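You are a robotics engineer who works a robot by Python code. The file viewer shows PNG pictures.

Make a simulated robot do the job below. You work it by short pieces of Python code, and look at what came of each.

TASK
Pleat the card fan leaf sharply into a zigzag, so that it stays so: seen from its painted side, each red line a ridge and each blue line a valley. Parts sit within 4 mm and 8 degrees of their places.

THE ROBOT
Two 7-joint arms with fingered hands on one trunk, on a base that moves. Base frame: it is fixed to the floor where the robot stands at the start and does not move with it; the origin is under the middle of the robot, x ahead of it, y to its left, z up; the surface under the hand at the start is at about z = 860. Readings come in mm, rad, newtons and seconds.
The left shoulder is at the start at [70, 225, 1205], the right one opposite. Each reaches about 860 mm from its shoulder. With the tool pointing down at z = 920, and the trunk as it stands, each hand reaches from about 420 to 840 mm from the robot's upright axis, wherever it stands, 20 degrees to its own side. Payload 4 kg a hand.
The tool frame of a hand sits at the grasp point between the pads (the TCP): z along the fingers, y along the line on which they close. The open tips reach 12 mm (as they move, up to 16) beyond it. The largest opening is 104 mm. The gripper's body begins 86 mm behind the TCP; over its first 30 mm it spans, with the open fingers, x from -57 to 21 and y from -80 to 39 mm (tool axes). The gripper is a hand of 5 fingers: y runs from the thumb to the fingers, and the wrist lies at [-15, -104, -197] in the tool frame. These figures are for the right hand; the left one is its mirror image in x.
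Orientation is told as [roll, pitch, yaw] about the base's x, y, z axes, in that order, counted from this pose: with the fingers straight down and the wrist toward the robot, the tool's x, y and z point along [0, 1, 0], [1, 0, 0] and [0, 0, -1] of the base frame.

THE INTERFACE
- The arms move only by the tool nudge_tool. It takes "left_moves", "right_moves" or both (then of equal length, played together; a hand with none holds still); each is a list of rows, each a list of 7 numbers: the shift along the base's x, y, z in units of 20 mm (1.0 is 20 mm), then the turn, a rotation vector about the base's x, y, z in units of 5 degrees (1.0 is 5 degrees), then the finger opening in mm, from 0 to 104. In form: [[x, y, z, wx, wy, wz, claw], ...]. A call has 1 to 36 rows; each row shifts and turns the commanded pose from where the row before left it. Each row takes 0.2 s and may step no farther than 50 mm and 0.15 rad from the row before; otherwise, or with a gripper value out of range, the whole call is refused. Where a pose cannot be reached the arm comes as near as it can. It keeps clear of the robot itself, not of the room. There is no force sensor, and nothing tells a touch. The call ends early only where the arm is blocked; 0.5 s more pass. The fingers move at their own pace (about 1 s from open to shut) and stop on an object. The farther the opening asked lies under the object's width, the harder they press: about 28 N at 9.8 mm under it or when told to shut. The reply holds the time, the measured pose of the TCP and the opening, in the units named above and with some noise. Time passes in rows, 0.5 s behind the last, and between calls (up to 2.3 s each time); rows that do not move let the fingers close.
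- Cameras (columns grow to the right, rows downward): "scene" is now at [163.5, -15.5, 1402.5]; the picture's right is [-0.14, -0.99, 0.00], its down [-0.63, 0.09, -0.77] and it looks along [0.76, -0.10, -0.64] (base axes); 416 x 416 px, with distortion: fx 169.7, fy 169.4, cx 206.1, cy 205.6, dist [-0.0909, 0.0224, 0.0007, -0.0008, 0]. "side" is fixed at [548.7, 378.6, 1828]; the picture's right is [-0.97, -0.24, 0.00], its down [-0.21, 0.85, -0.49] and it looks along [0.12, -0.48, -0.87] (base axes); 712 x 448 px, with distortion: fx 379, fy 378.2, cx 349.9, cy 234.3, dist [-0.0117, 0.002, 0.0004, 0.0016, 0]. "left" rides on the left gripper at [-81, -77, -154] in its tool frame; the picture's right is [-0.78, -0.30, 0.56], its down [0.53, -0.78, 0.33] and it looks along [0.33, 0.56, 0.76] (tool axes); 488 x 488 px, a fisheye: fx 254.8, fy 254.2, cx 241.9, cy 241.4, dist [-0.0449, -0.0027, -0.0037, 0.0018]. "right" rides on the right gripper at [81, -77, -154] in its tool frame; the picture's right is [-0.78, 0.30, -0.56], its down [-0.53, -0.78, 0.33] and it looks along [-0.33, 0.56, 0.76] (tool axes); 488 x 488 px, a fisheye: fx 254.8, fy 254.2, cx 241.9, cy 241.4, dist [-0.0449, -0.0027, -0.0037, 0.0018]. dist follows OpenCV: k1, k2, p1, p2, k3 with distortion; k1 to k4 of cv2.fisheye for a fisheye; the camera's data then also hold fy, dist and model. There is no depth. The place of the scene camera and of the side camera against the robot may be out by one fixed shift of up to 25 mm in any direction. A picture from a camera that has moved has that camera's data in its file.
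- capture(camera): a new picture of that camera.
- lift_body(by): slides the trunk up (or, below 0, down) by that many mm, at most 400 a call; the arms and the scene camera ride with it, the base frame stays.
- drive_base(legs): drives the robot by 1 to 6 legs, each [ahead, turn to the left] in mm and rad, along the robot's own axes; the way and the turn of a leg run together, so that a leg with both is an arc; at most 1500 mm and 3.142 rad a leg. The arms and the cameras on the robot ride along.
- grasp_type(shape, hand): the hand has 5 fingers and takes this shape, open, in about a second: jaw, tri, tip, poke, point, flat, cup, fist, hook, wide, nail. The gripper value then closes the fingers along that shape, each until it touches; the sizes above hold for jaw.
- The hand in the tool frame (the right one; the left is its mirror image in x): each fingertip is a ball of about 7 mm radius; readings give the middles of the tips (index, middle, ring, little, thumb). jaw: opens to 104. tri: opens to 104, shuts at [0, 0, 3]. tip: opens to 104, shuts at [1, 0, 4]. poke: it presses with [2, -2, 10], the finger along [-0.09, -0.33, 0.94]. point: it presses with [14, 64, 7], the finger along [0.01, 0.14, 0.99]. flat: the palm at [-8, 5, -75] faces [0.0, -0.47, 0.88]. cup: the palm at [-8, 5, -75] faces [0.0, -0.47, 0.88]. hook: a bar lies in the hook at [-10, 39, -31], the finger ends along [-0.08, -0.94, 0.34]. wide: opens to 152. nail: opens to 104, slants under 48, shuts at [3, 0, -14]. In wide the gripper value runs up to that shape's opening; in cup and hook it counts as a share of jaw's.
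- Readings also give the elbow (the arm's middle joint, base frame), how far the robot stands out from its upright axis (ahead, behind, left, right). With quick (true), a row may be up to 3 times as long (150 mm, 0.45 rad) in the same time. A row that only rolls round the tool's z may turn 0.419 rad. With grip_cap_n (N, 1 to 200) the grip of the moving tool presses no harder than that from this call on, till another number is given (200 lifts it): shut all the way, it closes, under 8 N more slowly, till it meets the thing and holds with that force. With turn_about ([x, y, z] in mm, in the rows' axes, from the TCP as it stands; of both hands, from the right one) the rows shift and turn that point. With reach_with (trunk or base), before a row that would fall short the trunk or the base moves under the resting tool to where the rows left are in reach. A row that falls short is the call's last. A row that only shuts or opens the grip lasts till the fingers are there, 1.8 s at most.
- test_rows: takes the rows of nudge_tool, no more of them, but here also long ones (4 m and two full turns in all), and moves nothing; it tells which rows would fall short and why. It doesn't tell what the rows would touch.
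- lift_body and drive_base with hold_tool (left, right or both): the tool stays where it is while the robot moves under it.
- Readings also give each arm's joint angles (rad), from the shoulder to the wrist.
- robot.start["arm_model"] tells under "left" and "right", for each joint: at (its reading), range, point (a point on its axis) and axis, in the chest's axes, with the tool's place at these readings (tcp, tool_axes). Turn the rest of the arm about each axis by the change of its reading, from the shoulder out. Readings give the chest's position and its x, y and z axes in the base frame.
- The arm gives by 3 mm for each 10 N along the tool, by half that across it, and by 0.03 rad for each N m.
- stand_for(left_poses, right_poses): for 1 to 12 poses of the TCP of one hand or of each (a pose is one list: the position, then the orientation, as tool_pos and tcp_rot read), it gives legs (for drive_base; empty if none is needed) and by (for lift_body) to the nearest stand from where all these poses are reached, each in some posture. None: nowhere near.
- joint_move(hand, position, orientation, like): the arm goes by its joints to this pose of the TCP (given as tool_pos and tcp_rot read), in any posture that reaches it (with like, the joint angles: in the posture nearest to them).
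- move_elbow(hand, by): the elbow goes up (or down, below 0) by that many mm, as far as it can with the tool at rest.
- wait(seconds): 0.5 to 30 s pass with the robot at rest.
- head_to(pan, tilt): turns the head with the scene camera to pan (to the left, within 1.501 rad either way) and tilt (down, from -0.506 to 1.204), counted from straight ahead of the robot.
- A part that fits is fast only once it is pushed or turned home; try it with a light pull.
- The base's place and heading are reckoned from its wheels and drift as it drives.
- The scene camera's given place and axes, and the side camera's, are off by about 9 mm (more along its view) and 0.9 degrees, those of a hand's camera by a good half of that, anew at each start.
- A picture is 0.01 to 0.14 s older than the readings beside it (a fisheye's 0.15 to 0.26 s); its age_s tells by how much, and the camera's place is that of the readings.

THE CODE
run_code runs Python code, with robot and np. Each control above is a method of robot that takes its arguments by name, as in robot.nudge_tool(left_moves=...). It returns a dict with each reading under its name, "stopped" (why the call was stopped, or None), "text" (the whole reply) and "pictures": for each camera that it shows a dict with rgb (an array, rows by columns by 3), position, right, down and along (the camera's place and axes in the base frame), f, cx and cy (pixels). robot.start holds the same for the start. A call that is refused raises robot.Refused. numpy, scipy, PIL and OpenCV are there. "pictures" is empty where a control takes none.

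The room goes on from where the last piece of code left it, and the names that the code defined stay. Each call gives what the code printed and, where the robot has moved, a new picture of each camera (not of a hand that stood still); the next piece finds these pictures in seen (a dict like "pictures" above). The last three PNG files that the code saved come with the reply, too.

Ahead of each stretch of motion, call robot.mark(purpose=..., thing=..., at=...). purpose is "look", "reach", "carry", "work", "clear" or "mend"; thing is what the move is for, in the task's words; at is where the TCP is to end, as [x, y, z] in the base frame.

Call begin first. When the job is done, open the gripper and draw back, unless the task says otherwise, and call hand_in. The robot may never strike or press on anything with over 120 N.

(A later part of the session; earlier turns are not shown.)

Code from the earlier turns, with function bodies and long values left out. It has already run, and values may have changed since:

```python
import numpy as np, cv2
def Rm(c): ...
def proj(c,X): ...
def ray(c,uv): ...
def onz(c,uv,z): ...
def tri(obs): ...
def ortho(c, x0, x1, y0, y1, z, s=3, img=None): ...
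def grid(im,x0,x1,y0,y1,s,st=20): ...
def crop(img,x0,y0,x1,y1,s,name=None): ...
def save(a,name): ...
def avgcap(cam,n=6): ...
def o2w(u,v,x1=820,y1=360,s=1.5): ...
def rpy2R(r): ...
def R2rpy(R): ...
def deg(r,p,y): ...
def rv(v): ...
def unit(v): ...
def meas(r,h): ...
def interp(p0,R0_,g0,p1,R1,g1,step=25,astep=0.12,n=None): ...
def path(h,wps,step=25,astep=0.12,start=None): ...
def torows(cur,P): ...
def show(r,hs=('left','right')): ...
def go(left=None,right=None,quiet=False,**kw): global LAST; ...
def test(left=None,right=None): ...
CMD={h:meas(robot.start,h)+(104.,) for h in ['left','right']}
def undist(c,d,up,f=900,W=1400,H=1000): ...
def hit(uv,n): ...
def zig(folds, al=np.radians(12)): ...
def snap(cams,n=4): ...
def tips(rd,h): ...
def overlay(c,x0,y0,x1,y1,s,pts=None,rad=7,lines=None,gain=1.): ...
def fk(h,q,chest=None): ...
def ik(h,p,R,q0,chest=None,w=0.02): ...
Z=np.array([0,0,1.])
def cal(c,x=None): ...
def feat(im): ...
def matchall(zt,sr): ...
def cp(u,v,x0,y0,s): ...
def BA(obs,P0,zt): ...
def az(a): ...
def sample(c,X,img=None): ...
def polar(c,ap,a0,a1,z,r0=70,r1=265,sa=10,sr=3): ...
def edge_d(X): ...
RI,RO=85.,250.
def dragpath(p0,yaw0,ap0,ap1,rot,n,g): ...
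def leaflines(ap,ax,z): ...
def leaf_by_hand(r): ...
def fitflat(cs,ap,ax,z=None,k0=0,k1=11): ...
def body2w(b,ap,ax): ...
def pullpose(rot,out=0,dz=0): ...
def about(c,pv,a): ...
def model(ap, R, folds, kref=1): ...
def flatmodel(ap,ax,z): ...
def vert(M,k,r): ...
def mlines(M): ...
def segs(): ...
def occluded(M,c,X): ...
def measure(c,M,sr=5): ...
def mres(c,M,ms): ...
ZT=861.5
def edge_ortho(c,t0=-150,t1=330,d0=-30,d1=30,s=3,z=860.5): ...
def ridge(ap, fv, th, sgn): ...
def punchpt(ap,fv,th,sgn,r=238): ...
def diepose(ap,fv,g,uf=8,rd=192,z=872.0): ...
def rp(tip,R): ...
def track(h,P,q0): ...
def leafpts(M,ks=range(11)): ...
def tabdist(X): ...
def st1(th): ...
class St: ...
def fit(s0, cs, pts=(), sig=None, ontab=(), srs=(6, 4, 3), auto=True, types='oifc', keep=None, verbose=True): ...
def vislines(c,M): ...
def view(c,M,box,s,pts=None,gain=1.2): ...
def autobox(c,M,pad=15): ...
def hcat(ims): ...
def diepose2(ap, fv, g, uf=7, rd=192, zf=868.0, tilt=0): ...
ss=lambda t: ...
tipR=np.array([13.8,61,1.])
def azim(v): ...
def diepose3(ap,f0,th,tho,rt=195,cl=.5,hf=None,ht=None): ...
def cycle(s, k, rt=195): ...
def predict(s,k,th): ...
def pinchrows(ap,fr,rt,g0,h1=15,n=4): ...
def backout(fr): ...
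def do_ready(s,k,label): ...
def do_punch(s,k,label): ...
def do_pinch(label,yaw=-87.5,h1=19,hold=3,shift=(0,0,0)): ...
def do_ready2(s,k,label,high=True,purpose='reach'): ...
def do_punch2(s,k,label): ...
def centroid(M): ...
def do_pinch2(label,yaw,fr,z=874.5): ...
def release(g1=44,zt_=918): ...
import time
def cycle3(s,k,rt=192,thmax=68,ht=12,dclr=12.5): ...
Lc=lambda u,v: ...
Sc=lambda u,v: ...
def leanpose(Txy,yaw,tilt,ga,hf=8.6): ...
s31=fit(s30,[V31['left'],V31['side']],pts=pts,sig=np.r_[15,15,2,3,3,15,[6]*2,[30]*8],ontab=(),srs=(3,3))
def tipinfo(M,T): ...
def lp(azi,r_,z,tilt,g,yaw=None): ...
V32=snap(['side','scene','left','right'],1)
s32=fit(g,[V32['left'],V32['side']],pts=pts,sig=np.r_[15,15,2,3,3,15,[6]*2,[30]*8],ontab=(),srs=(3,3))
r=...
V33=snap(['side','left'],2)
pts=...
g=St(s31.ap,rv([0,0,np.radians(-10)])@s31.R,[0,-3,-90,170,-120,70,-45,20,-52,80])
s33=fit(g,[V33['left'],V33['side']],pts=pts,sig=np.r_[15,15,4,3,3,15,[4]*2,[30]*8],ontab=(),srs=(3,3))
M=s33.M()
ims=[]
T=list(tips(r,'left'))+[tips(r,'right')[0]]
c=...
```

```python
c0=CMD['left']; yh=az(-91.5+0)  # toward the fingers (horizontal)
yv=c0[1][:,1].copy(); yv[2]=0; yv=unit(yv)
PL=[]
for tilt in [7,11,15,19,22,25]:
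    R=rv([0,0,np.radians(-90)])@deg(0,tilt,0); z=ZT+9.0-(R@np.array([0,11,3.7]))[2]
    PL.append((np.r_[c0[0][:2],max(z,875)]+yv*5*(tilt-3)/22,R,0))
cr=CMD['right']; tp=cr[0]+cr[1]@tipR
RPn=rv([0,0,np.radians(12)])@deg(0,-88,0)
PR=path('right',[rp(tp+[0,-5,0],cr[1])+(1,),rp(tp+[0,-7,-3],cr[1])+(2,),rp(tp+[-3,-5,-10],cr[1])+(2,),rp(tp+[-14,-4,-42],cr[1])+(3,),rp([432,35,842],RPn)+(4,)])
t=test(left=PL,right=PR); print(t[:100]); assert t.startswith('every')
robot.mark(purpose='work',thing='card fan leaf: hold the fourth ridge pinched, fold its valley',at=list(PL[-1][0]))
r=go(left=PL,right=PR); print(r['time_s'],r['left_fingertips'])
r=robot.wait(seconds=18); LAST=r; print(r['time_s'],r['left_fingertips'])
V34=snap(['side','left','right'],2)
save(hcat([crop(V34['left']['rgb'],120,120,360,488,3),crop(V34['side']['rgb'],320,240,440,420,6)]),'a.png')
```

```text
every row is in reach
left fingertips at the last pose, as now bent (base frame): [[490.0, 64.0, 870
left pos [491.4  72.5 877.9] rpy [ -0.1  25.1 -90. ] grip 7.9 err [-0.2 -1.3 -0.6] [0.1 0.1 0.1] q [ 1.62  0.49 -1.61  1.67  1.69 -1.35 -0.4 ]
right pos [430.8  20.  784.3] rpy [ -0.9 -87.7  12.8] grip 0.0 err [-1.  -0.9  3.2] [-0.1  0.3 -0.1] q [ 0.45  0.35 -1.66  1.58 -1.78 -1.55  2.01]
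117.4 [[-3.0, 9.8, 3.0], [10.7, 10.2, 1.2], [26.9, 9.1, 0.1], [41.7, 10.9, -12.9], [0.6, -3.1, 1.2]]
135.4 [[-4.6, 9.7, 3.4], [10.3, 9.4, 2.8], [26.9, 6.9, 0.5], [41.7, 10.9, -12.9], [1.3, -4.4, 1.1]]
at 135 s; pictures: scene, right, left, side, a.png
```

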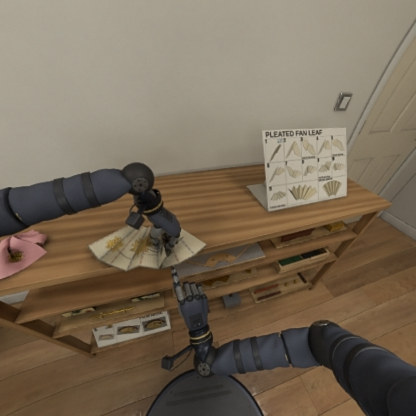

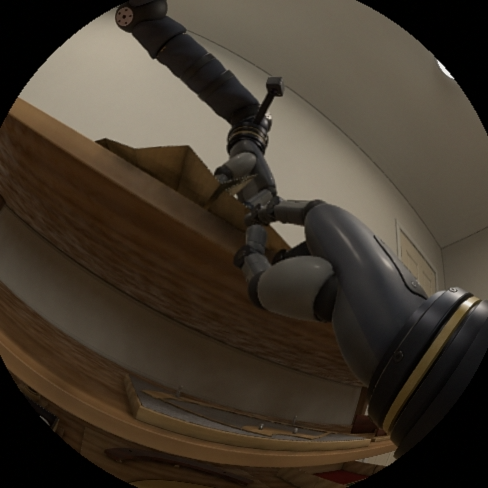

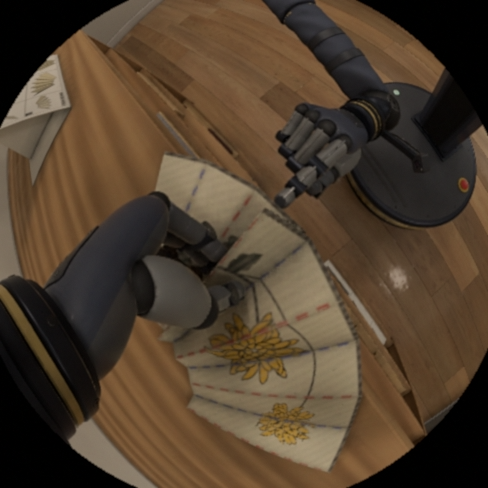

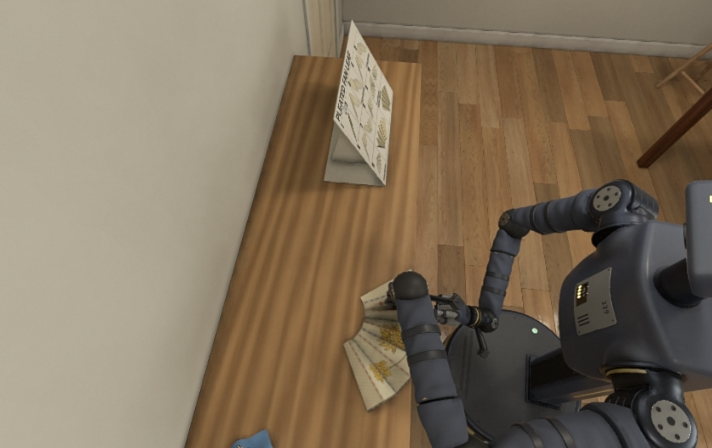

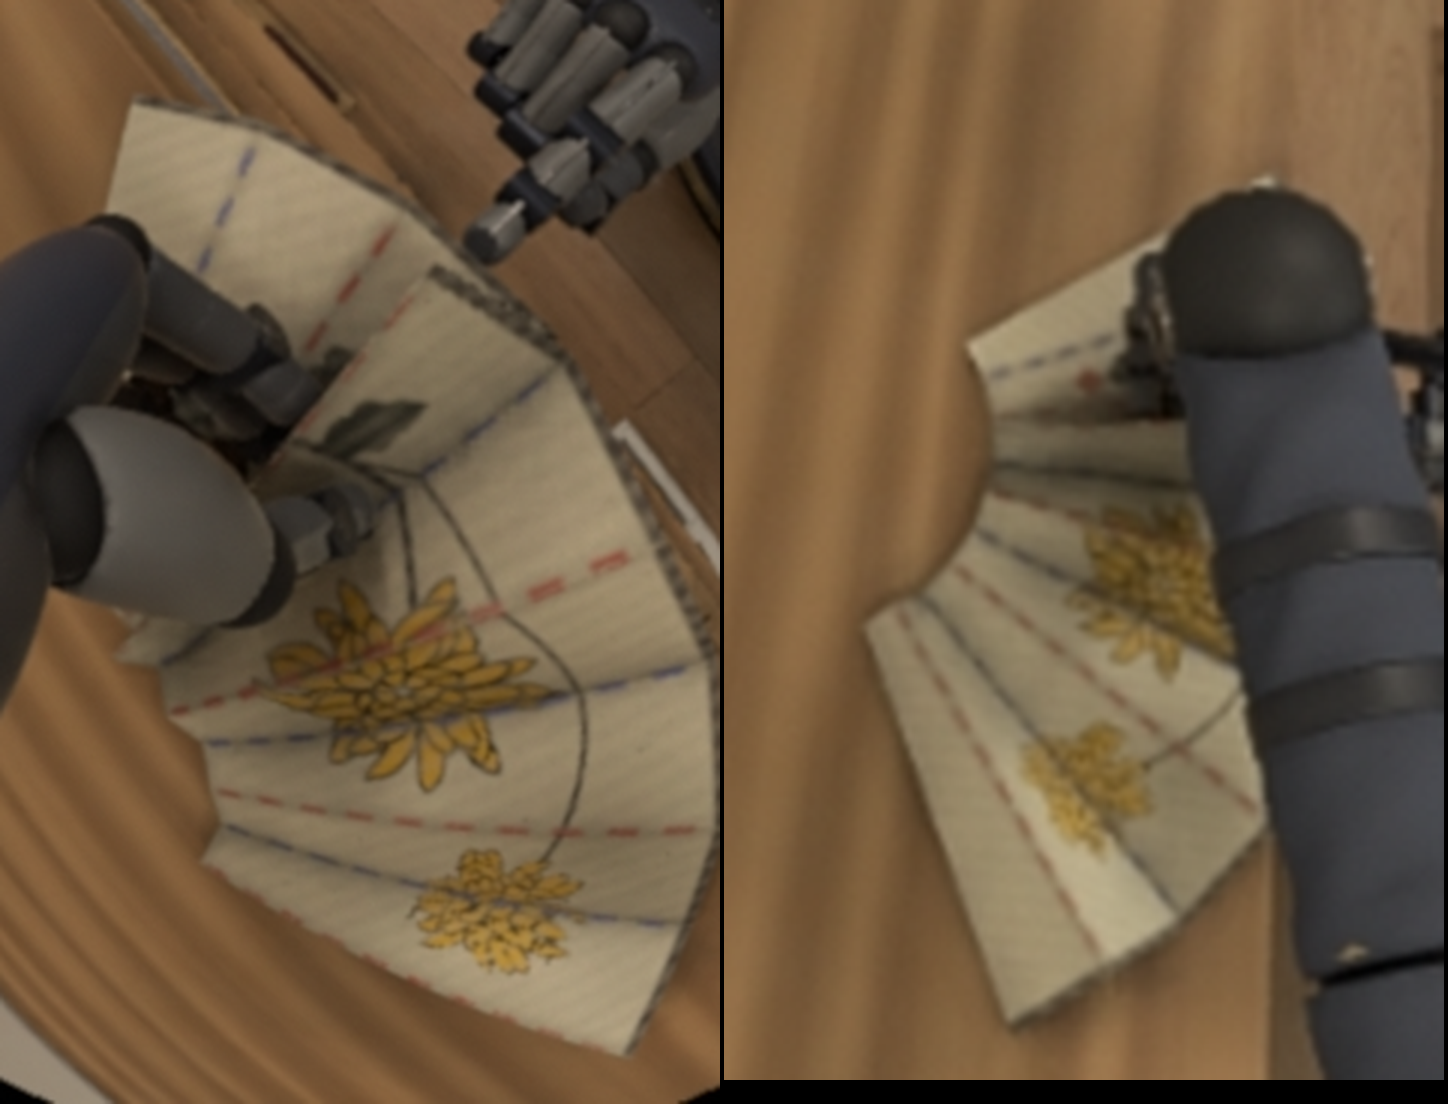

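```python
pts=[(0,0,RO,Lc(136,97)),(0,1,RO,Lc(259,120)),(0,2,RO,Lc(409,199)),(0,4,RO,Lc(436,264)),(0,5,RO,Lc(571,358)),(0,6,RO,Lc(666,547)),(0,7,RO,Lc(718,663)),(0,9,RO,Lc(690,926)),(0,10,RO,Lc(629,1056)),(0,10,RI,Lc(200,861)),(0,9,RI,Lc(219,823)),(0,7,RI,Lc(201,743)),(0,6,RI,Lc(167,715)),(0,5,RI,Lc(160,664)),(0,4,RI,Lc(114,658)),
(1,0,RI,Sc(968,341)),(1,11,RO,Sc(1012,1030)),(1,11,RI,Sc(863,627)),(1,9,RO,Sc(1183,922)),(1,10,RO,Sc(1108,968))]
g=St(s33.ap,rv([0,0,np.radians(2)])@s33.R,[0,-3,-120,170,-85,60,-45,25,-52,80])
s34=fit(g,[V34['left'],V34['side']],pts=pts,sig=np.r_[15,15,4,3,3,15,[4]*2,[30]*8],ontab=(),srs=(3,3))
M=s34.M(); ims=[]; T=list(tips(r,'left'))+[tips(r,'right')[0]]
for c in s34.C:
    b=autobox(c,M,25); sc=850/max(b[2]-b[0],b[3]-b[1]); ims.append(view(c,M,b,sc,T))
save(hcat(ims),'a.png'); tipinfo(M,T)
save(view(cal(V34['right']),M,(60,100,320,300),4,T,gain=1.6),'b.png')
```

```text
apex [674.4 101.4 864.5] edge_d 210.1 folds [   2.7   -2.2 -112.8  169.3  -85.7   61.6  -45.2   24.8  -54.2   79.6]
 azim [-135.6 -147.6 -159.6 -171.6 -166.8 -173.6  176.   165.9  154.1  142.4  133.4  124.1]
 z_out [-1.3 -0.8 -2.6 -2.2 45.6  2.5 28.2 -0.1 11.1 -0.5 34.   1.2]
 z_in [ 1.6  1.7  1.1  1.3 17.5  2.9 11.6  2.   5.8  1.9 13.6  2.4]
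 d_out [  9.9 -16.9 -33.7 -39.9 -35.1 -39.9 -33.6 -22.2   1.6  33.8  64.9  98.7]
 sd folds [1.8 2.9 3.  1.1 1.1 1.2 2.2 3.2 1.7 1.9] rms 0.74 [27, 47]
 pt res [0.8 0.7 0.3 0.3 0.7 1.4 0.8 0.2 0.4 0.4 0.7 0.4 0.5 1.2 0.9 0.4 0.5 0.7 0.2 0.4]
r 191 az 190.9 h 9.2 ['P3 n=10.2 s0=31.5 s1=8.3', 'P4 n=3.7 s0=12.7 s1=27.2', 'P5 n=-8.7 s0=26.1 s1=13.8']
r 176 az 191.8 h 9.8 ['P3 n=10.6 s0=26.3 s1=10.4', 'P4 n=5.5 s0=13.8 s1=23.0', 'P5 n=-9.7 s0=21.6 s1=15.2']
r 160 az 192.6 h 12.9 ['P3 n=13.4 s0=21.8 s1=11.5', 'P4 n=5.4 s0=16.8 s1=16.7', 'P5 n=-8.4 s0=15.4 s1=18.0']
r 149 az 197.3 h 23.3 ['P4 n=11.8 s0=30.6 s1=0.4', 'P5 n=-11.7 s0=-1.8 s1=32.7']
r 184 az 187.6 h 17.3 ['P4 n=-9.4 s0=15.6 s1=22.8', 'P5 n=5.0 s0=24.1 s1=14.3', 'P6 n=14.6 s0=3.9 s1=34.2']
r 254 az 195.5 h -14.8 ['P3 n=-12.3 s0=21.7 s1=31.4']
at 135 s; pictures: a.png, b.png
```

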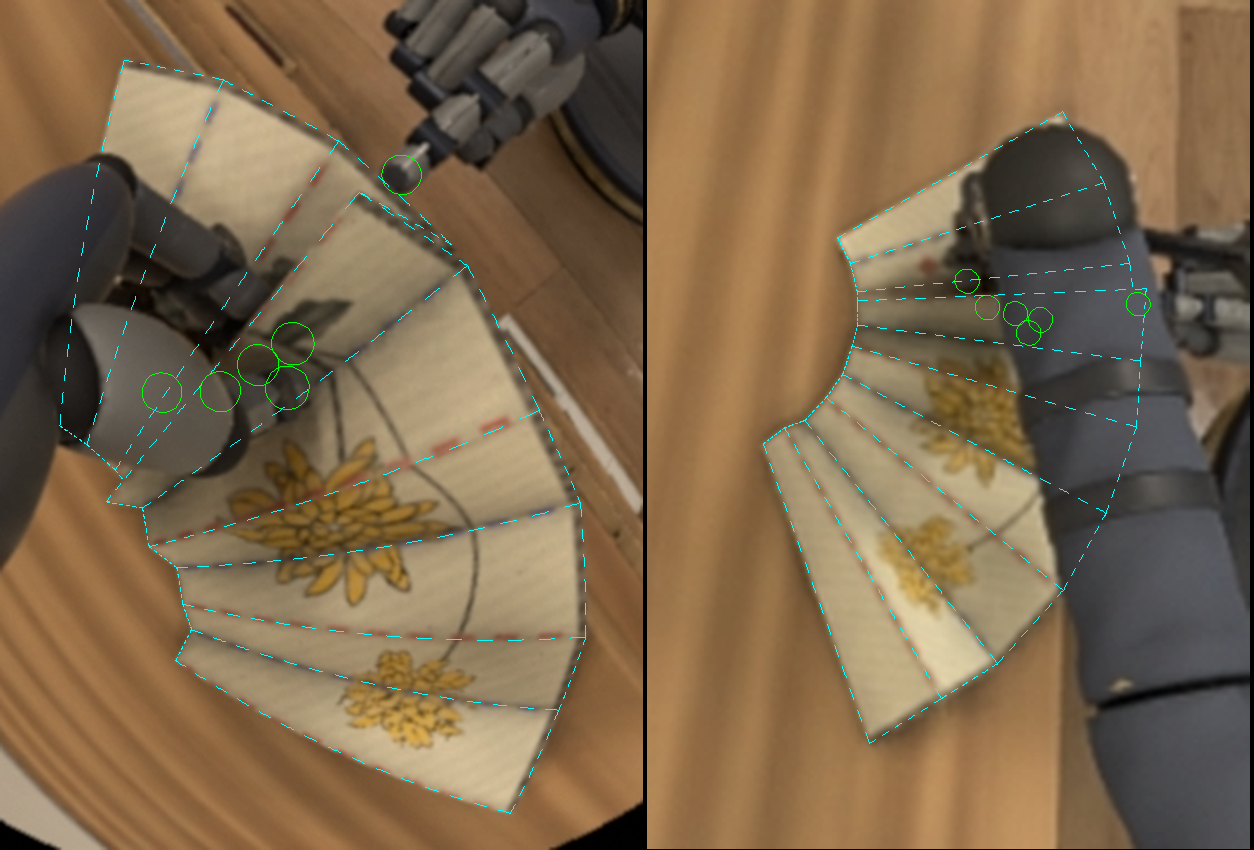

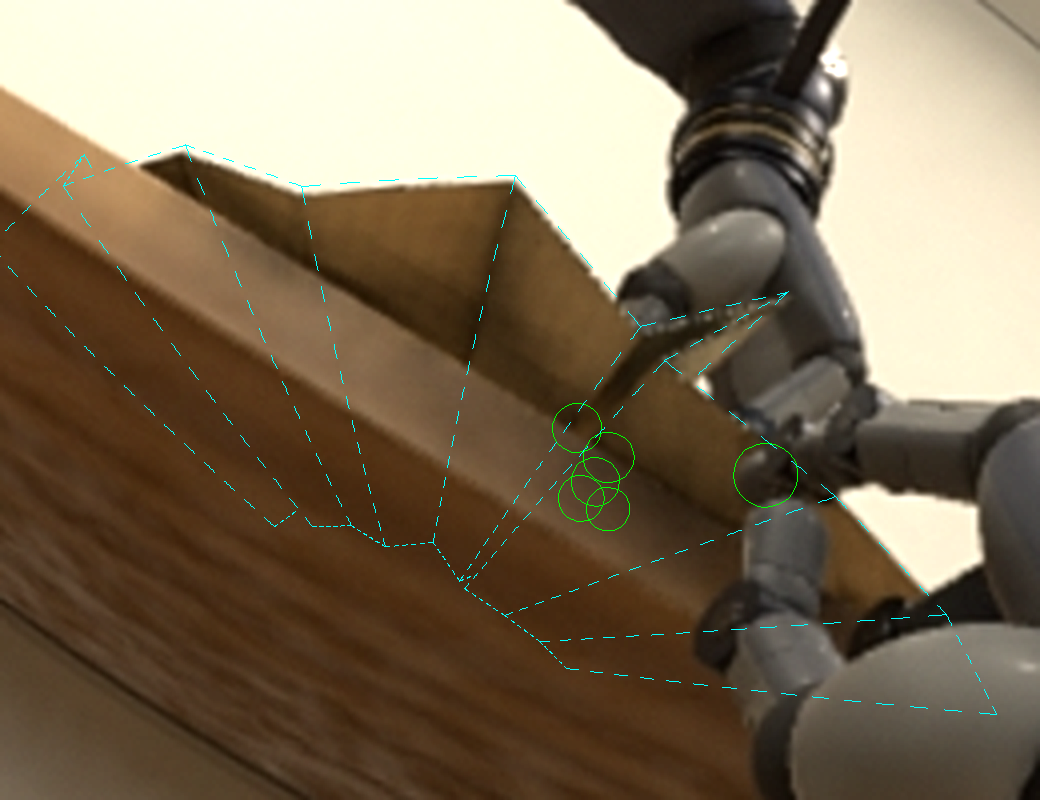

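```python
c0=CMD['left']; p=c0[0]; P=[]
for g,dz,tilt,dy in [(8,1,22,0),(16,3.5,18,1),(24,7,14,2),(32,13,10,2),(40,22,7,0),(46,32,4,-4)]:
    P.append((p+Z*dz+[0,dy,0],rv([0,0,np.radians(-88)])@deg(0,tilt,0),g))
ap=np.r_[s34.ap[:2],0]
P+=path('left',[(ap+az(200)*185+Z*920,rv([0,0,np.radians(-68)])@deg(0,0,0),62,4)],start=P[-1])
robot.mark(purpose='clear',thing='card fan leaf: let go of the fourth ridge',at=list(P[-1][0]))
r=go(left=P); print(r['time_s'])
V35=snap(['side','left','right'],2)
save(hcat([crop(V35['left']['rgb'],120,120,360,488,3),crop(V35['side']['rgb'],320,240,440,420,6)]),'a.png')
save(crop(V35['right']['rgb'],60,100,320,300,4)*1.6,'b.png')
```

```text
left pos [502.8  36.5 919.6] rpy [  0.   -0.3 -68.1] grip 60.9 err [ 2.3 -1.6 -0.4] [-0.3 -0.1 -0.1] q [ 1.56  0.68 -1.49  1.86  1.59 -0.99 -0.01]
137.8
at 138 s; pictures: scene, left, side, a.png, b.png
```

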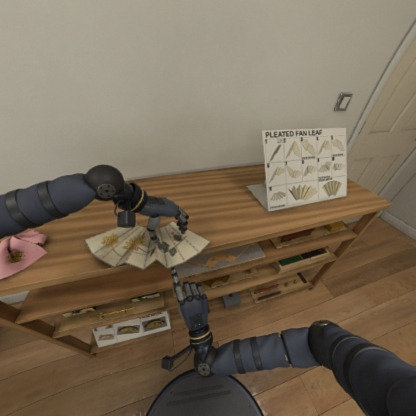

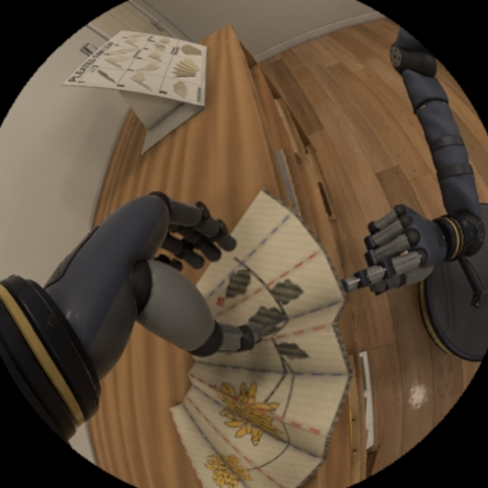

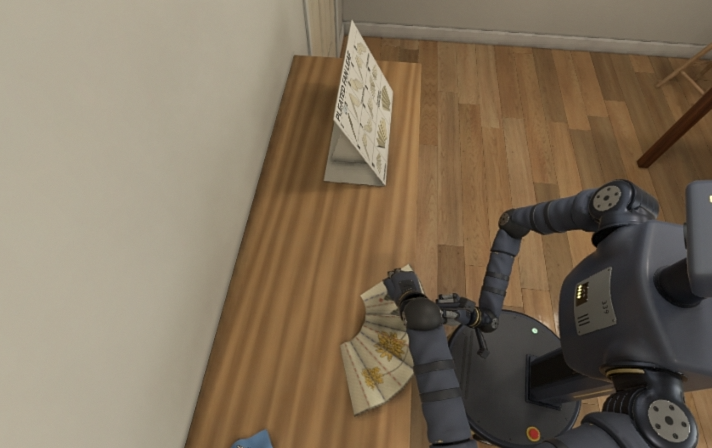

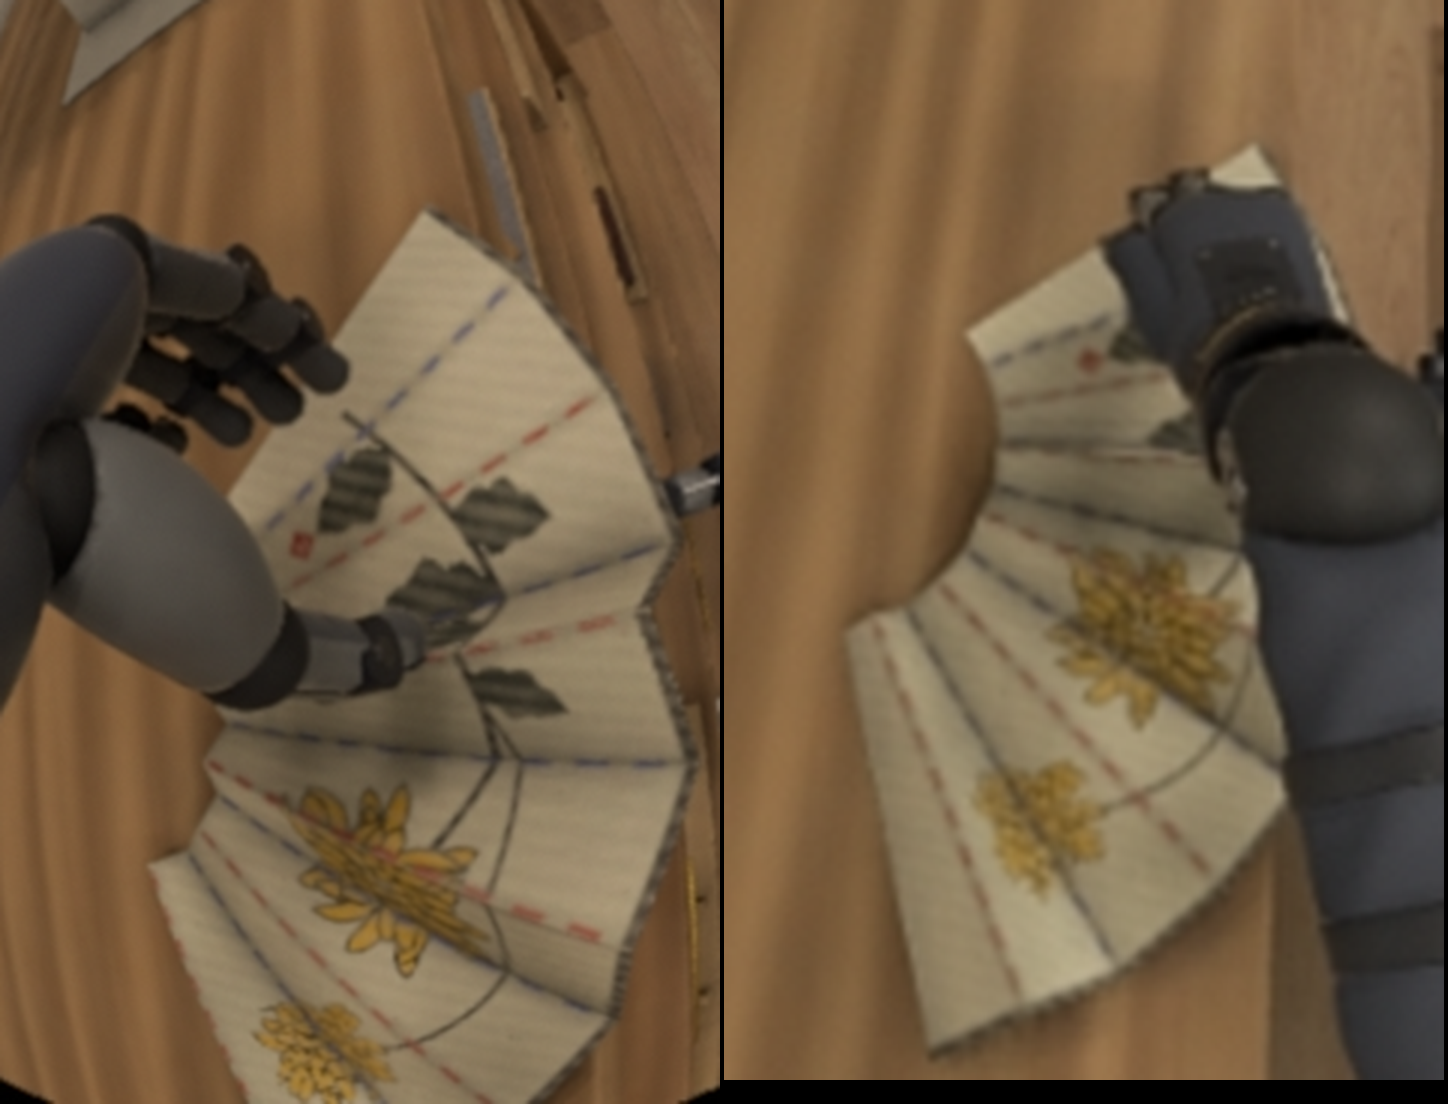

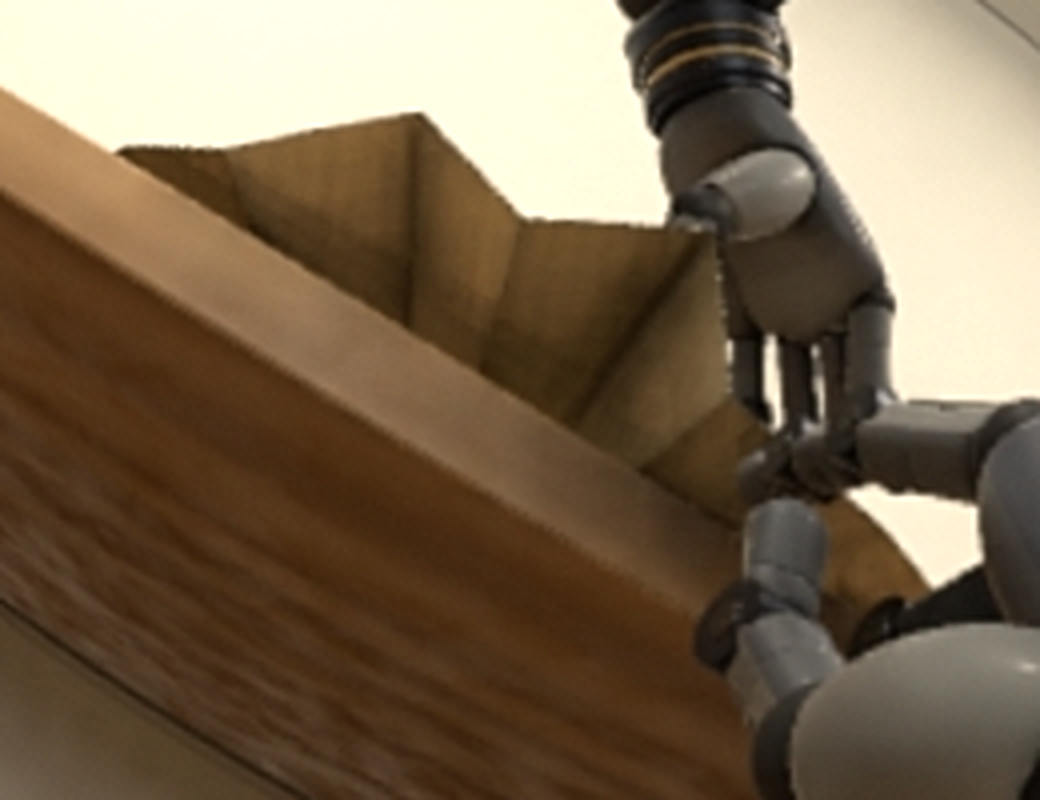

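```python
Rc=lambda u,v:cp(u,v,60,100,4)
pts=[(0,0,RO,Lc(428,206)),(0,1,RO,Lc(529,272)),(0,2,RO,Lc(619,386)),(0,3,RO,Lc(681,540)),(0,4,RO,Lc(651,608)),(0,5,RO,Lc(697,762)),(0,6,RO,Lc(633,949)),(0,7,RO,Lc(616,1020)),(0,10,RI,Lc(148,864)),(0,9,RI,Lc(191,848)),(0,7,RI,Lc(217,793)),(0,6,RI,Lc(204,762)),(0,5,RI,Lc(224,726)),
(1,0,RO,Sc(1256,141)),(1,0,RI,Sc(965,331)),(1,11,RO,Sc(930,1061)),(1,11,RI,Sc(844,633)),(1,9,RO,Sc(1122,972)),(1,10,RO,Sc(1025,1016)),
(2,6,RO,Rc(421,111)),(2,5,RO,Rc(521,218)),(2,4,RO,Rc(715,230)),(2,7,RO,Rc(224,148)),(2,3,RO,Rc(729,398))]
g=St(s34.ap,s34.R,[0,-3,-60,105,-70,70,-45,25,-52,80])
s35=fit(g,[V35['left'],V35['side'],V35['right']],pts=pts,sig=np.r_[15,15,4,8,8,15,[4]*2,[30]*8],ontab=(),srs=(3,3),keep=lambda i,m:i<2)
M=s35.M(); ims=[]; T=list(tips(r,'left'))+[tips(r,'right')[0]]
for c in s35.C[:2]:
    b=autobox(c,M,25); sc=850/max(b[2]-b[0],b[3]-b[1]); ims.append(view(c,M,b,sc,T))
save(hcat(ims),'a.png')
```

```text
apex [673.1 100.7 862.6] edge_d 208.7 folds [  0.7  -5.4 -63.5 104.4 -72.3  68.9 -45.3  23.5 -53.   78.1]
 azim [-131.9 -143.9 -155.9 -167.9 -172.8  177.9  167.6  158.1  146.2  134.8  124.9  116.2]
 z_out [ 1.8 -0.5 -3.5 -1.4 46.2 13.1 40.6  8.4 14.3 -1.4 28.9 -7. ]
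 z_in [ 1.4  0.6 -0.4  0.3 16.4  5.2 14.5  3.6  5.6  0.3 10.6 -1.6]
 d_out [ 18.6 -11.  -30.9 -40.5 -37.2 -37.4 -23.3  -8.9  21.4  57.7  94.6 129. ]
 sd folds [1.8 2.1 1.5 0.6 0.8 0.8 1.6 2.4 2.  1.7] rms 0.65 [39, 53, 0]
 pt res [0.8 1.3 0.8 1.  0.2 0.8 0.1 0.4 0.2 1.5 0.5 1.  1.3 0.2 0.2 0.6 0.3 0.3 0.  0.4 0.2 0.4 0.2 0.4]
at 138 s; pictures: a.png
```

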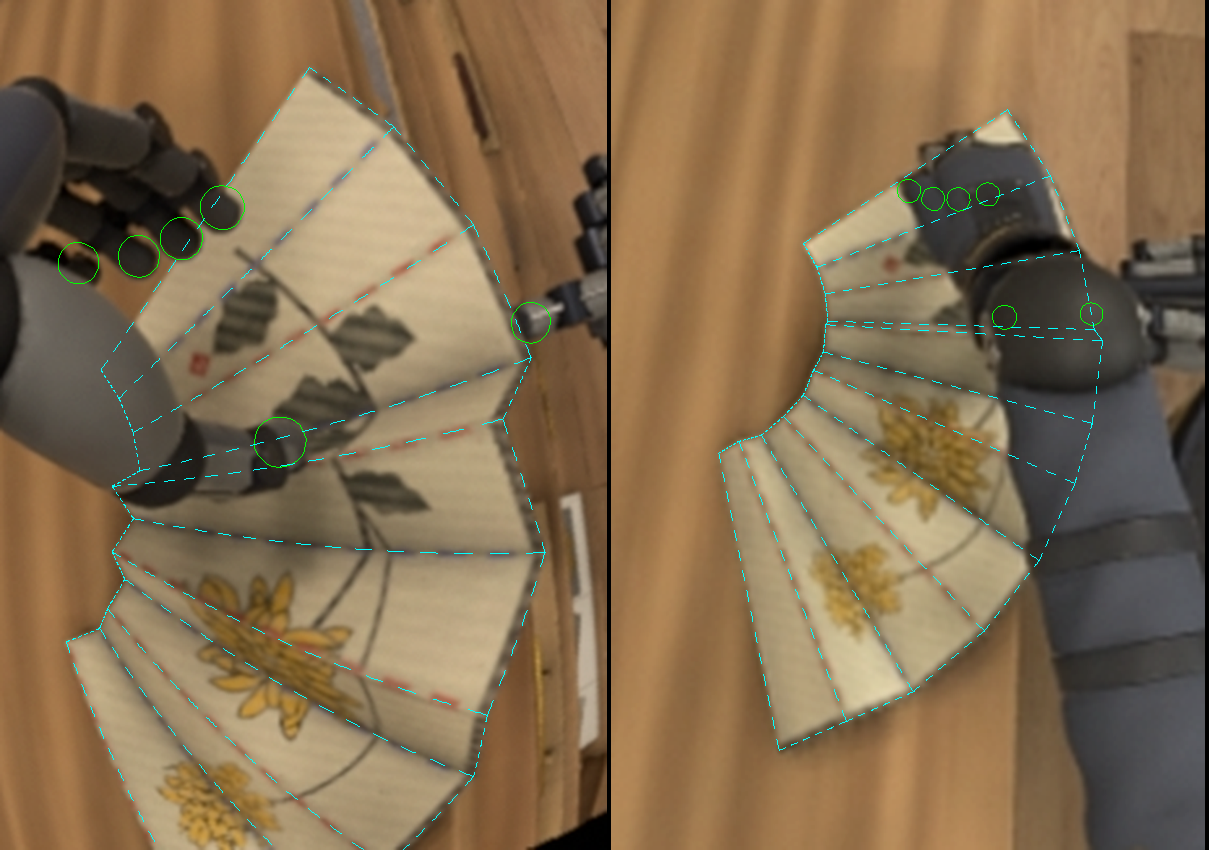

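```python
import shutil; print(shutil.which('gcc'),shutil.which('cc'),shutil.which('clang'))
src='''
import numpy as np
from PIL import Image, ImageDraw
SG=np.array([-1,1]*5,float)
def chain(fo,w,a0,x0=0,y0=0):
    a=np.radians(a0-np.r_[0,np.cumsum(fo)]); z=np.r_[0,np.cumsum(w*np.exp(1j*a))]; return z+x0+1j*y0
def sim2(z0,tp0,tipf,n,w,k=1.2,W=.045,mu=.65,rad=None,weak=False,nrec=8,kt=3.):
    # z0 (B,12) complex nodes; x runs from P1 (fingers side) to P11 (thumb side). tipf(t)->(B,K) complex targets of the tips
    z=np.array(z0,complex); B=len(z); v=np.zeros_like(z); tp=np.array(tp0,float)*np.ones((B,10)); w=np.reshape(w,(-1,1))*np.ones((B,1))
    q=tipf(0.).copy(); K=q.shape[1]; qv=np.zeros_like(q); rad=np.full(K,7.) if rad is None else np.array(rad)
    ft=np.zeros((B,12)); fc=np.zeros((B,K,11)); dt=.08; rec=[]; fmax=np.zeros((B,K)); mx=np.abs(tp).copy()
    for i in range(n):
        if i%20==0: tg=tipf(i/(n-1))
        d=np.diff(z,axis=1); L=np.abs(d); u=d/L; f=np.zeros_like(z)
        fl=30*(L-w)*u; f[:,:-1]+=fl; f[:,1:]-=fl
        th=-np.degrees(np.angle(u[:,1:]/u[:,:-1]))*SG; th=np.where(th<-150,th+360,th); p=tp*SG
        p=np.where(th-p>30+.3*p,(np.minimum(th,171)-30)/1.3,p) if True else p
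        yo=(np.interp(p,[0,50,108],[30,12,2]) if weak else np.interp(p,[50,76,108],[30,20,2])); p=np.where(p-th>yo,p-.3*(p-th-yo),p); tp=p*SG
        Mo=k*(th-p+25*np.maximum(th-171,0))*SG
        tq=np.zeros((B,11)); tq[:,1:]+=Mo; tq[:,:-1]-=Mo
        ff=1j*u*tq/L; f[:,1:]+=ff; f[:,:-1]-=ff
        f-=1j*W
        N=np.maximum(-z.imag,0)*20; ft=np.clip(ft-10*v.real*dt,-mu*N,mu*N); f+=1j*N+ft
        r=(q[:,:,None]-z[:,None,:-1])/u[:,None]; s=np.clip(r.real,0,L[:,None]); g=r-s; D=np.abs(g)+1e-9; nn=g/D*u[:,None]
        Nc=np.maximum(rad[None,:,None]-D,0)*12; a=s/L[:,None]
        vr=v[:,None,:-1]*(1-a)+v[:,None,1:]*a-qv[:,:,None]; tt=1j*nn
        # contact point velocity includes the link turning about the contact (thin panel)
        fc=np.clip(fc-6*(vr*tt.conj()).real*dt,-mu*Nc,mu*Nc); F=-Nc*nn+fc*tt
        f[:,:-1]+=(F*(1-a)).sum(1); f[:,1:]+=(F*a).sum(1)
        Fq=kt*(tg-q); fq=Fq-F.sum(2)+1j*np.maximum(rad-q.imag,0)*12*(q.imag>-20)
        qv+=dt*(fq-2.5*qv); q+=dt*qv
        dv=np.diff(v,axis=1)*.15; f[:,:-1]+=dv; f[:,1:]-=dv
        v+=dt*(f-.03*v); z+=dt*v
        fmax=np.maximum(fmax,np.abs(F.sum(2)))
        if (i+1)%(n//nrec)==0: rec.append((z.copy(),q.copy(),th*SG,tp.copy(),F.sum(2)))
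    return rec,fmax
def draw(rec,b,x0,x1,s=1.1,H=95,rad=None):
    ims=[]
    for z,q,th,tp,F in rec:
        im=Image.new('RGB',(int((x1-x0)*s),int(H*s)),'white'); D=ImageDraw.Draw(im); P=lambda c:((c.real-x0)*s,(H-8-c.imag)*s)
        D.line([P(x0+0j),P(x1+0j)],fill=(150,100,50)); D.line([P(c) for c in z[b]],fill='black',width=2)
        for j,c in enumerate(q[b]):
            r=7 if rad is None else rad[j]; D.ellipse([P(c-r+r*1j),P(c+r-r*1j)],outline=['blue','red','green','green'][j%4])
        D.text((2,0),' '.join('%d'%x for x in th[b]),fill='black'); D.text((2,10),' '.join('%.0f'%abs(x) for x in F[b]),fill='red'); D.rectangle([0,0,im.size[0]-1,im.size[1]-1],outline='gray'); ims.append(np.array(im))
    return np.hstack(ims)
'''
open('sim2.py','w').write(src); exec(src)
def settle(tp,w,n=6000):
    tp=np.array(tp,float); z=chain(tp,w,0); a=np.angle(z[11]-z[1]); z=(z-z[1])*np.exp(-1j*a); z-=1j*z.imag.min()
    rec,_=sim2(z[None],tp,lambda t:np.array([[500j]]),n,w,nrec=1); return rec[-1][0][0],rec[-1][2][0]
t0=time.time(); z,th=settle([0,0,-61,108,-67,74,-43,26,-55,80],35); print(np.round(th),np.round(z.imag*52/35),time.time()-t0)
```

```text
None None None
[  0.  -0. -64. 105. -72.  70. -48.  23. -55.  80.] [-0. -0. -0. -0. 47. 12. 39.  5. 13. -0. 33. -0.] 3.2100608348846436
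at 138 s; pictures: none, as the robot has not moved
```

```python
w=32; tp0=np.array([-62,108,-65,95,-68,65,-48,80,-54,72.])
z0,th=settle(tp0,w); print(np.round(th),np.round(z0,0))
# pair c8,c10: finger in valley 7, thumb behind e11
cases=[(7.5,7.5,None),(7.5,14,None),(7.5,20,None),(7.5,7.5,1),(7.5,14,1),(7.5,20,1)]
B=len(cases); xa=z0[7].real-1; xb=z0[11].real+5; xc=(xa+xb)/2
def tipf(t):
    out=np.zeros((B,3),complex); a=min(1,t/.12); s=np.clip((t-.12)/.8,0,1); sep=(xb-xa)*(1-s)+17*s
    for b,(h0,h1,hd) in enumerate(cases):
        h=h0+(h1-h0)*np.clip((s-.15)/.4,0,1)+(1-a)*20
        out[b,0]=xc-sep/2+1j*h; out[b,1]=xc+sep/2+1j*h
        phi=np.arccos(np.clip((sep-8)/4/w,0,1)); hh=4.8/np.cos(phi)+1
        out[b,2]=xc+1j*(hh+(1-a)*25+max(0,s-.62)*400) if hd else 500j
    return out
t0=time.time(); rec,fm=sim2(np.tile(z0,(B,1)),tp0,tipf,24000,w,rad=[7,7,4.8],nrec=8); print(time.time()-t0,np.round(fm))
save(np.vstack([draw(rec,b,z0[4].real,z0[11].real+20,1.25,85,[7,7,4.8]) for b in range(B)]),'a.png'); print(np.round(rec[-1][3]))
```

```text
[-65. 110. -67.  95. -72.  63. -51.  81. -55.  75.] [-22. -0.j   4.+18.j  -1.+50.j  30.+43.j  48.+70.j  73.+50.j 100.+67.j 128.+51.j 158.+62.j 173.+34.j 205.+32.j 210. -0.j]
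16.115774393081665 [[ 0.  1.  0.]
 [ 0.  1.  0.]
 [ 0.  1.  0.]
 [ 0.  8. 56.]
 [ 0.  8. 56.]
 [ 1.  8. 56.]]
[[-62. 108. -65.  95. -68.  65. -48.  80. -54.  72.]
 [-62. 108. -65.  95. -68.  65. -48.  80. -54.  72.]
 [-62. 108. -65.  95. -68.  65. -48.  80. -54.  72.]
 [-62.  96. -65.  89. -68.  65. -48.  80. -54.  72.]
 [-62.  97. -65.  90. -68.  65. -48.  80. -54.  72.]
 [-62.  97. -65.  90. -68.  65. -48.  80. -54.  72.]]
at 138 s; pictures: a.png
```

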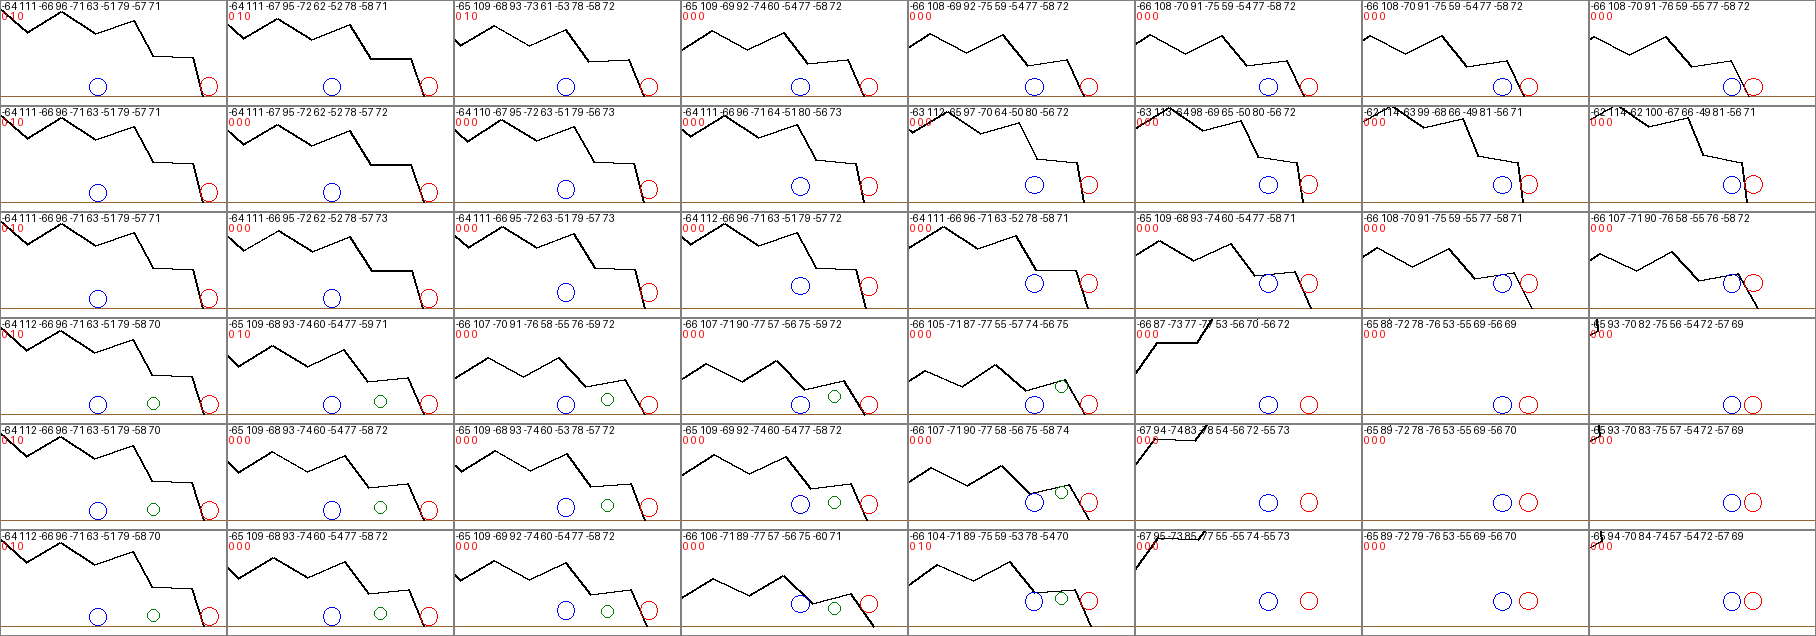

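```python
def flatzig(phis,w,p1=10):
    a=[-p1]; 
    for p in phis: a+=[p,-p]
    z=np.r_[0,np.cumsum(w*np.exp(1j*np.radians(a)))]; return z-z[1]
z0=flatzig([50,43,28,36,33],w)
cases=[(7.5,7.5,None),(7.5,14,None),(7.5,20,None),(7.5,7.5,1),(7.5,14,1),(7.5,20,1)]
B=len(cases); xa=z0[7].real-.5; xb=z0[11].real+2.5; xc=(xa+xb)/2
def tipf(t):
    out=np.zeros((B,3),complex); s=np.clip((t-.12)/.8,0,1); sep=(xb-xa)*(1-s)+17*s
    for b,(h0,h1,hd) in enumerate(cases):
        h=h0+(h1-h0)*np.clip((s-.25)/.4,0,1)
        out[b,0]=xc-sep/2+1j*(h+1); out[b,1]=xc+sep/2+1j*h
        phi=np.arccos(np.clip((sep-8)/4/w,0,1)); hh=min(4.8/np.cos(phi)+1,60)
        out[b,2]=xc+1j*(hh+max(0,s-.7)*200) if hd else 500j
    return out
t0=time.time(); rec,fm=sim2(np.tile(z0,(B,1)),tp0,tipf,24000,w,rad=[7,7,4.8],nrec=8); print(time.time()-t0,np.round(fm))
save(np.vstack([draw(rec,b,z0[4].real,z0[11].real+20,1.1,85,[7,7,4.8]) for b in range(B)]),'a.png'); print(np.round(rec[-1][3]))
```

```text
15.38772201538086 [[ 9. 10.  0.]
 [ 7.  6.  0.]
 [ 7.  6.  0.]
 [ 9. 11.  1.]
 [ 7.  6.  3.]
 [ 8.  7.  4.]]
[[ -62.  101.  -65.   94.  -68.   55.  -49.  104. -108.  108.]
 [ -62.  101.  -65.   94.  -68.   56.  -48.  108. -108.  108.]
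 [ -62.  101.  -65.   91.  -68.   57.  -48.  108. -108.  108.]
 [ -62.  101.  -65.   93.  -68.   55.  -48.  102. -108.  108.]
 [ -62.  101.  -65.   93.  -68.   54.  -51.  108. -108.  108.]
 [ -62.  100.  -65.   90.  -68.   60.  -48.  108. -108.  108.]]
at 138 s; pictures: a.png
```

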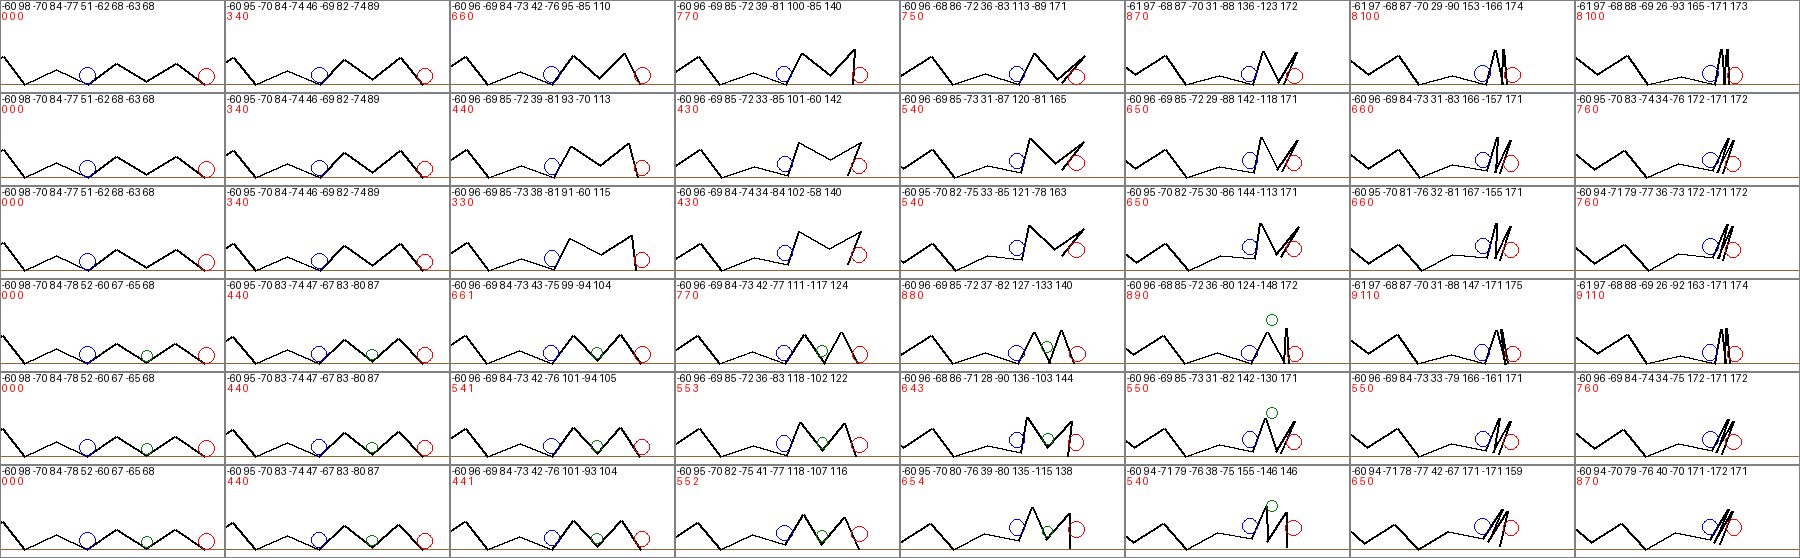

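```python
z0=flatzig([48,43,30,36,34],w)
cases=[(7.5,None,0),(7.5,5,0),(14,5,0),(19,5,0),(7.5,7,0),(14,7,0),(14,5,6),(7.5,5,6)]
B=len(cases); xa=z0[1].real-2.5; xb=z0[11].real+2.5; L0=z0[11].real-z0[1].real
def tipf(t):
    out=np.zeros((B,3),complex); s=np.clip((t-.06)/.88,0,1); sep=(xb-xa)*(1-s)+30*s
    for b,(h1,hd,gap) in enumerate(cases):
        h=7.5+(h1-7.5)*np.clip((s-.25)/.4,0,1)
        out[b,0]=xa+1j*(h+.5); out[b,1]=xa+sep+1j*h
        phi=np.arccos(np.clip((sep-6-6*s)/10/w,0,1)); c=np.cos(phi); hh=7/c if 7*np.tan(phi)<w else w*np.sin(phi)+np.sqrt(max(0,49-(w*c)**2))
        if hd: fr0=(z0[hd].real-xa)/(xb-xa); fr=fr0+((hd-1)/10-fr0)*min(1,s*2)
        out[b,2]=xa+sep*fr+1j*(hh+1+gap*min(1,s*4)) if hd else 500j
    return out
t0=time.time(); rec,fm=sim2(np.tile(z0,(B,1)),tp0,tipf,45000,w,nrec=9); print(time.time()-t0,np.round(fm))
save(np.vstack([draw(rec,b,-40,z0[11].real+15,.68,130) for b in range(B)]),'a.png'); print(np.round(rec[-1][3]))
```

```text
27.317086935043335 [[ 3.  5.  0.]
 [ 6.  6.  5.]
 [ 6.  6.  6.]
 [ 7.  6.  6.]
 [10.  7.  9.]
 [ 6. 11.  8.]
 [ 7.  6.  4.]
 [ 5.  6.  4.]]
[[ -62.   82.  -65.   94.  -68.   65.  -48.   80.  -54.   72.]
 [ -62.   95. -104.   93.  -68.   65.  -48.   80.   -7.   72.]
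 [ -62.  102. -108.   93.  -68.   61.  -48.   80.   20.   72.]
 [ -62.  105. -108.  108.  -68.   57.  -48.   80.   38.   72.]
 [ -62.  104. -108.   94. -108.  108.  -64.  108.  -54.   99.]
 [ -62.  108. -108.  102. -108.   77.  -65.  105.  -54.  104.]
 [ -62.   97. -108.   93.  -68.   65.  -48.   80.  -10.   72.]
 [ -62.   96. -105.   93.  -68.   65.  -42.   84.  -51.   72.]]
at 138 s; pictures: a.png
```

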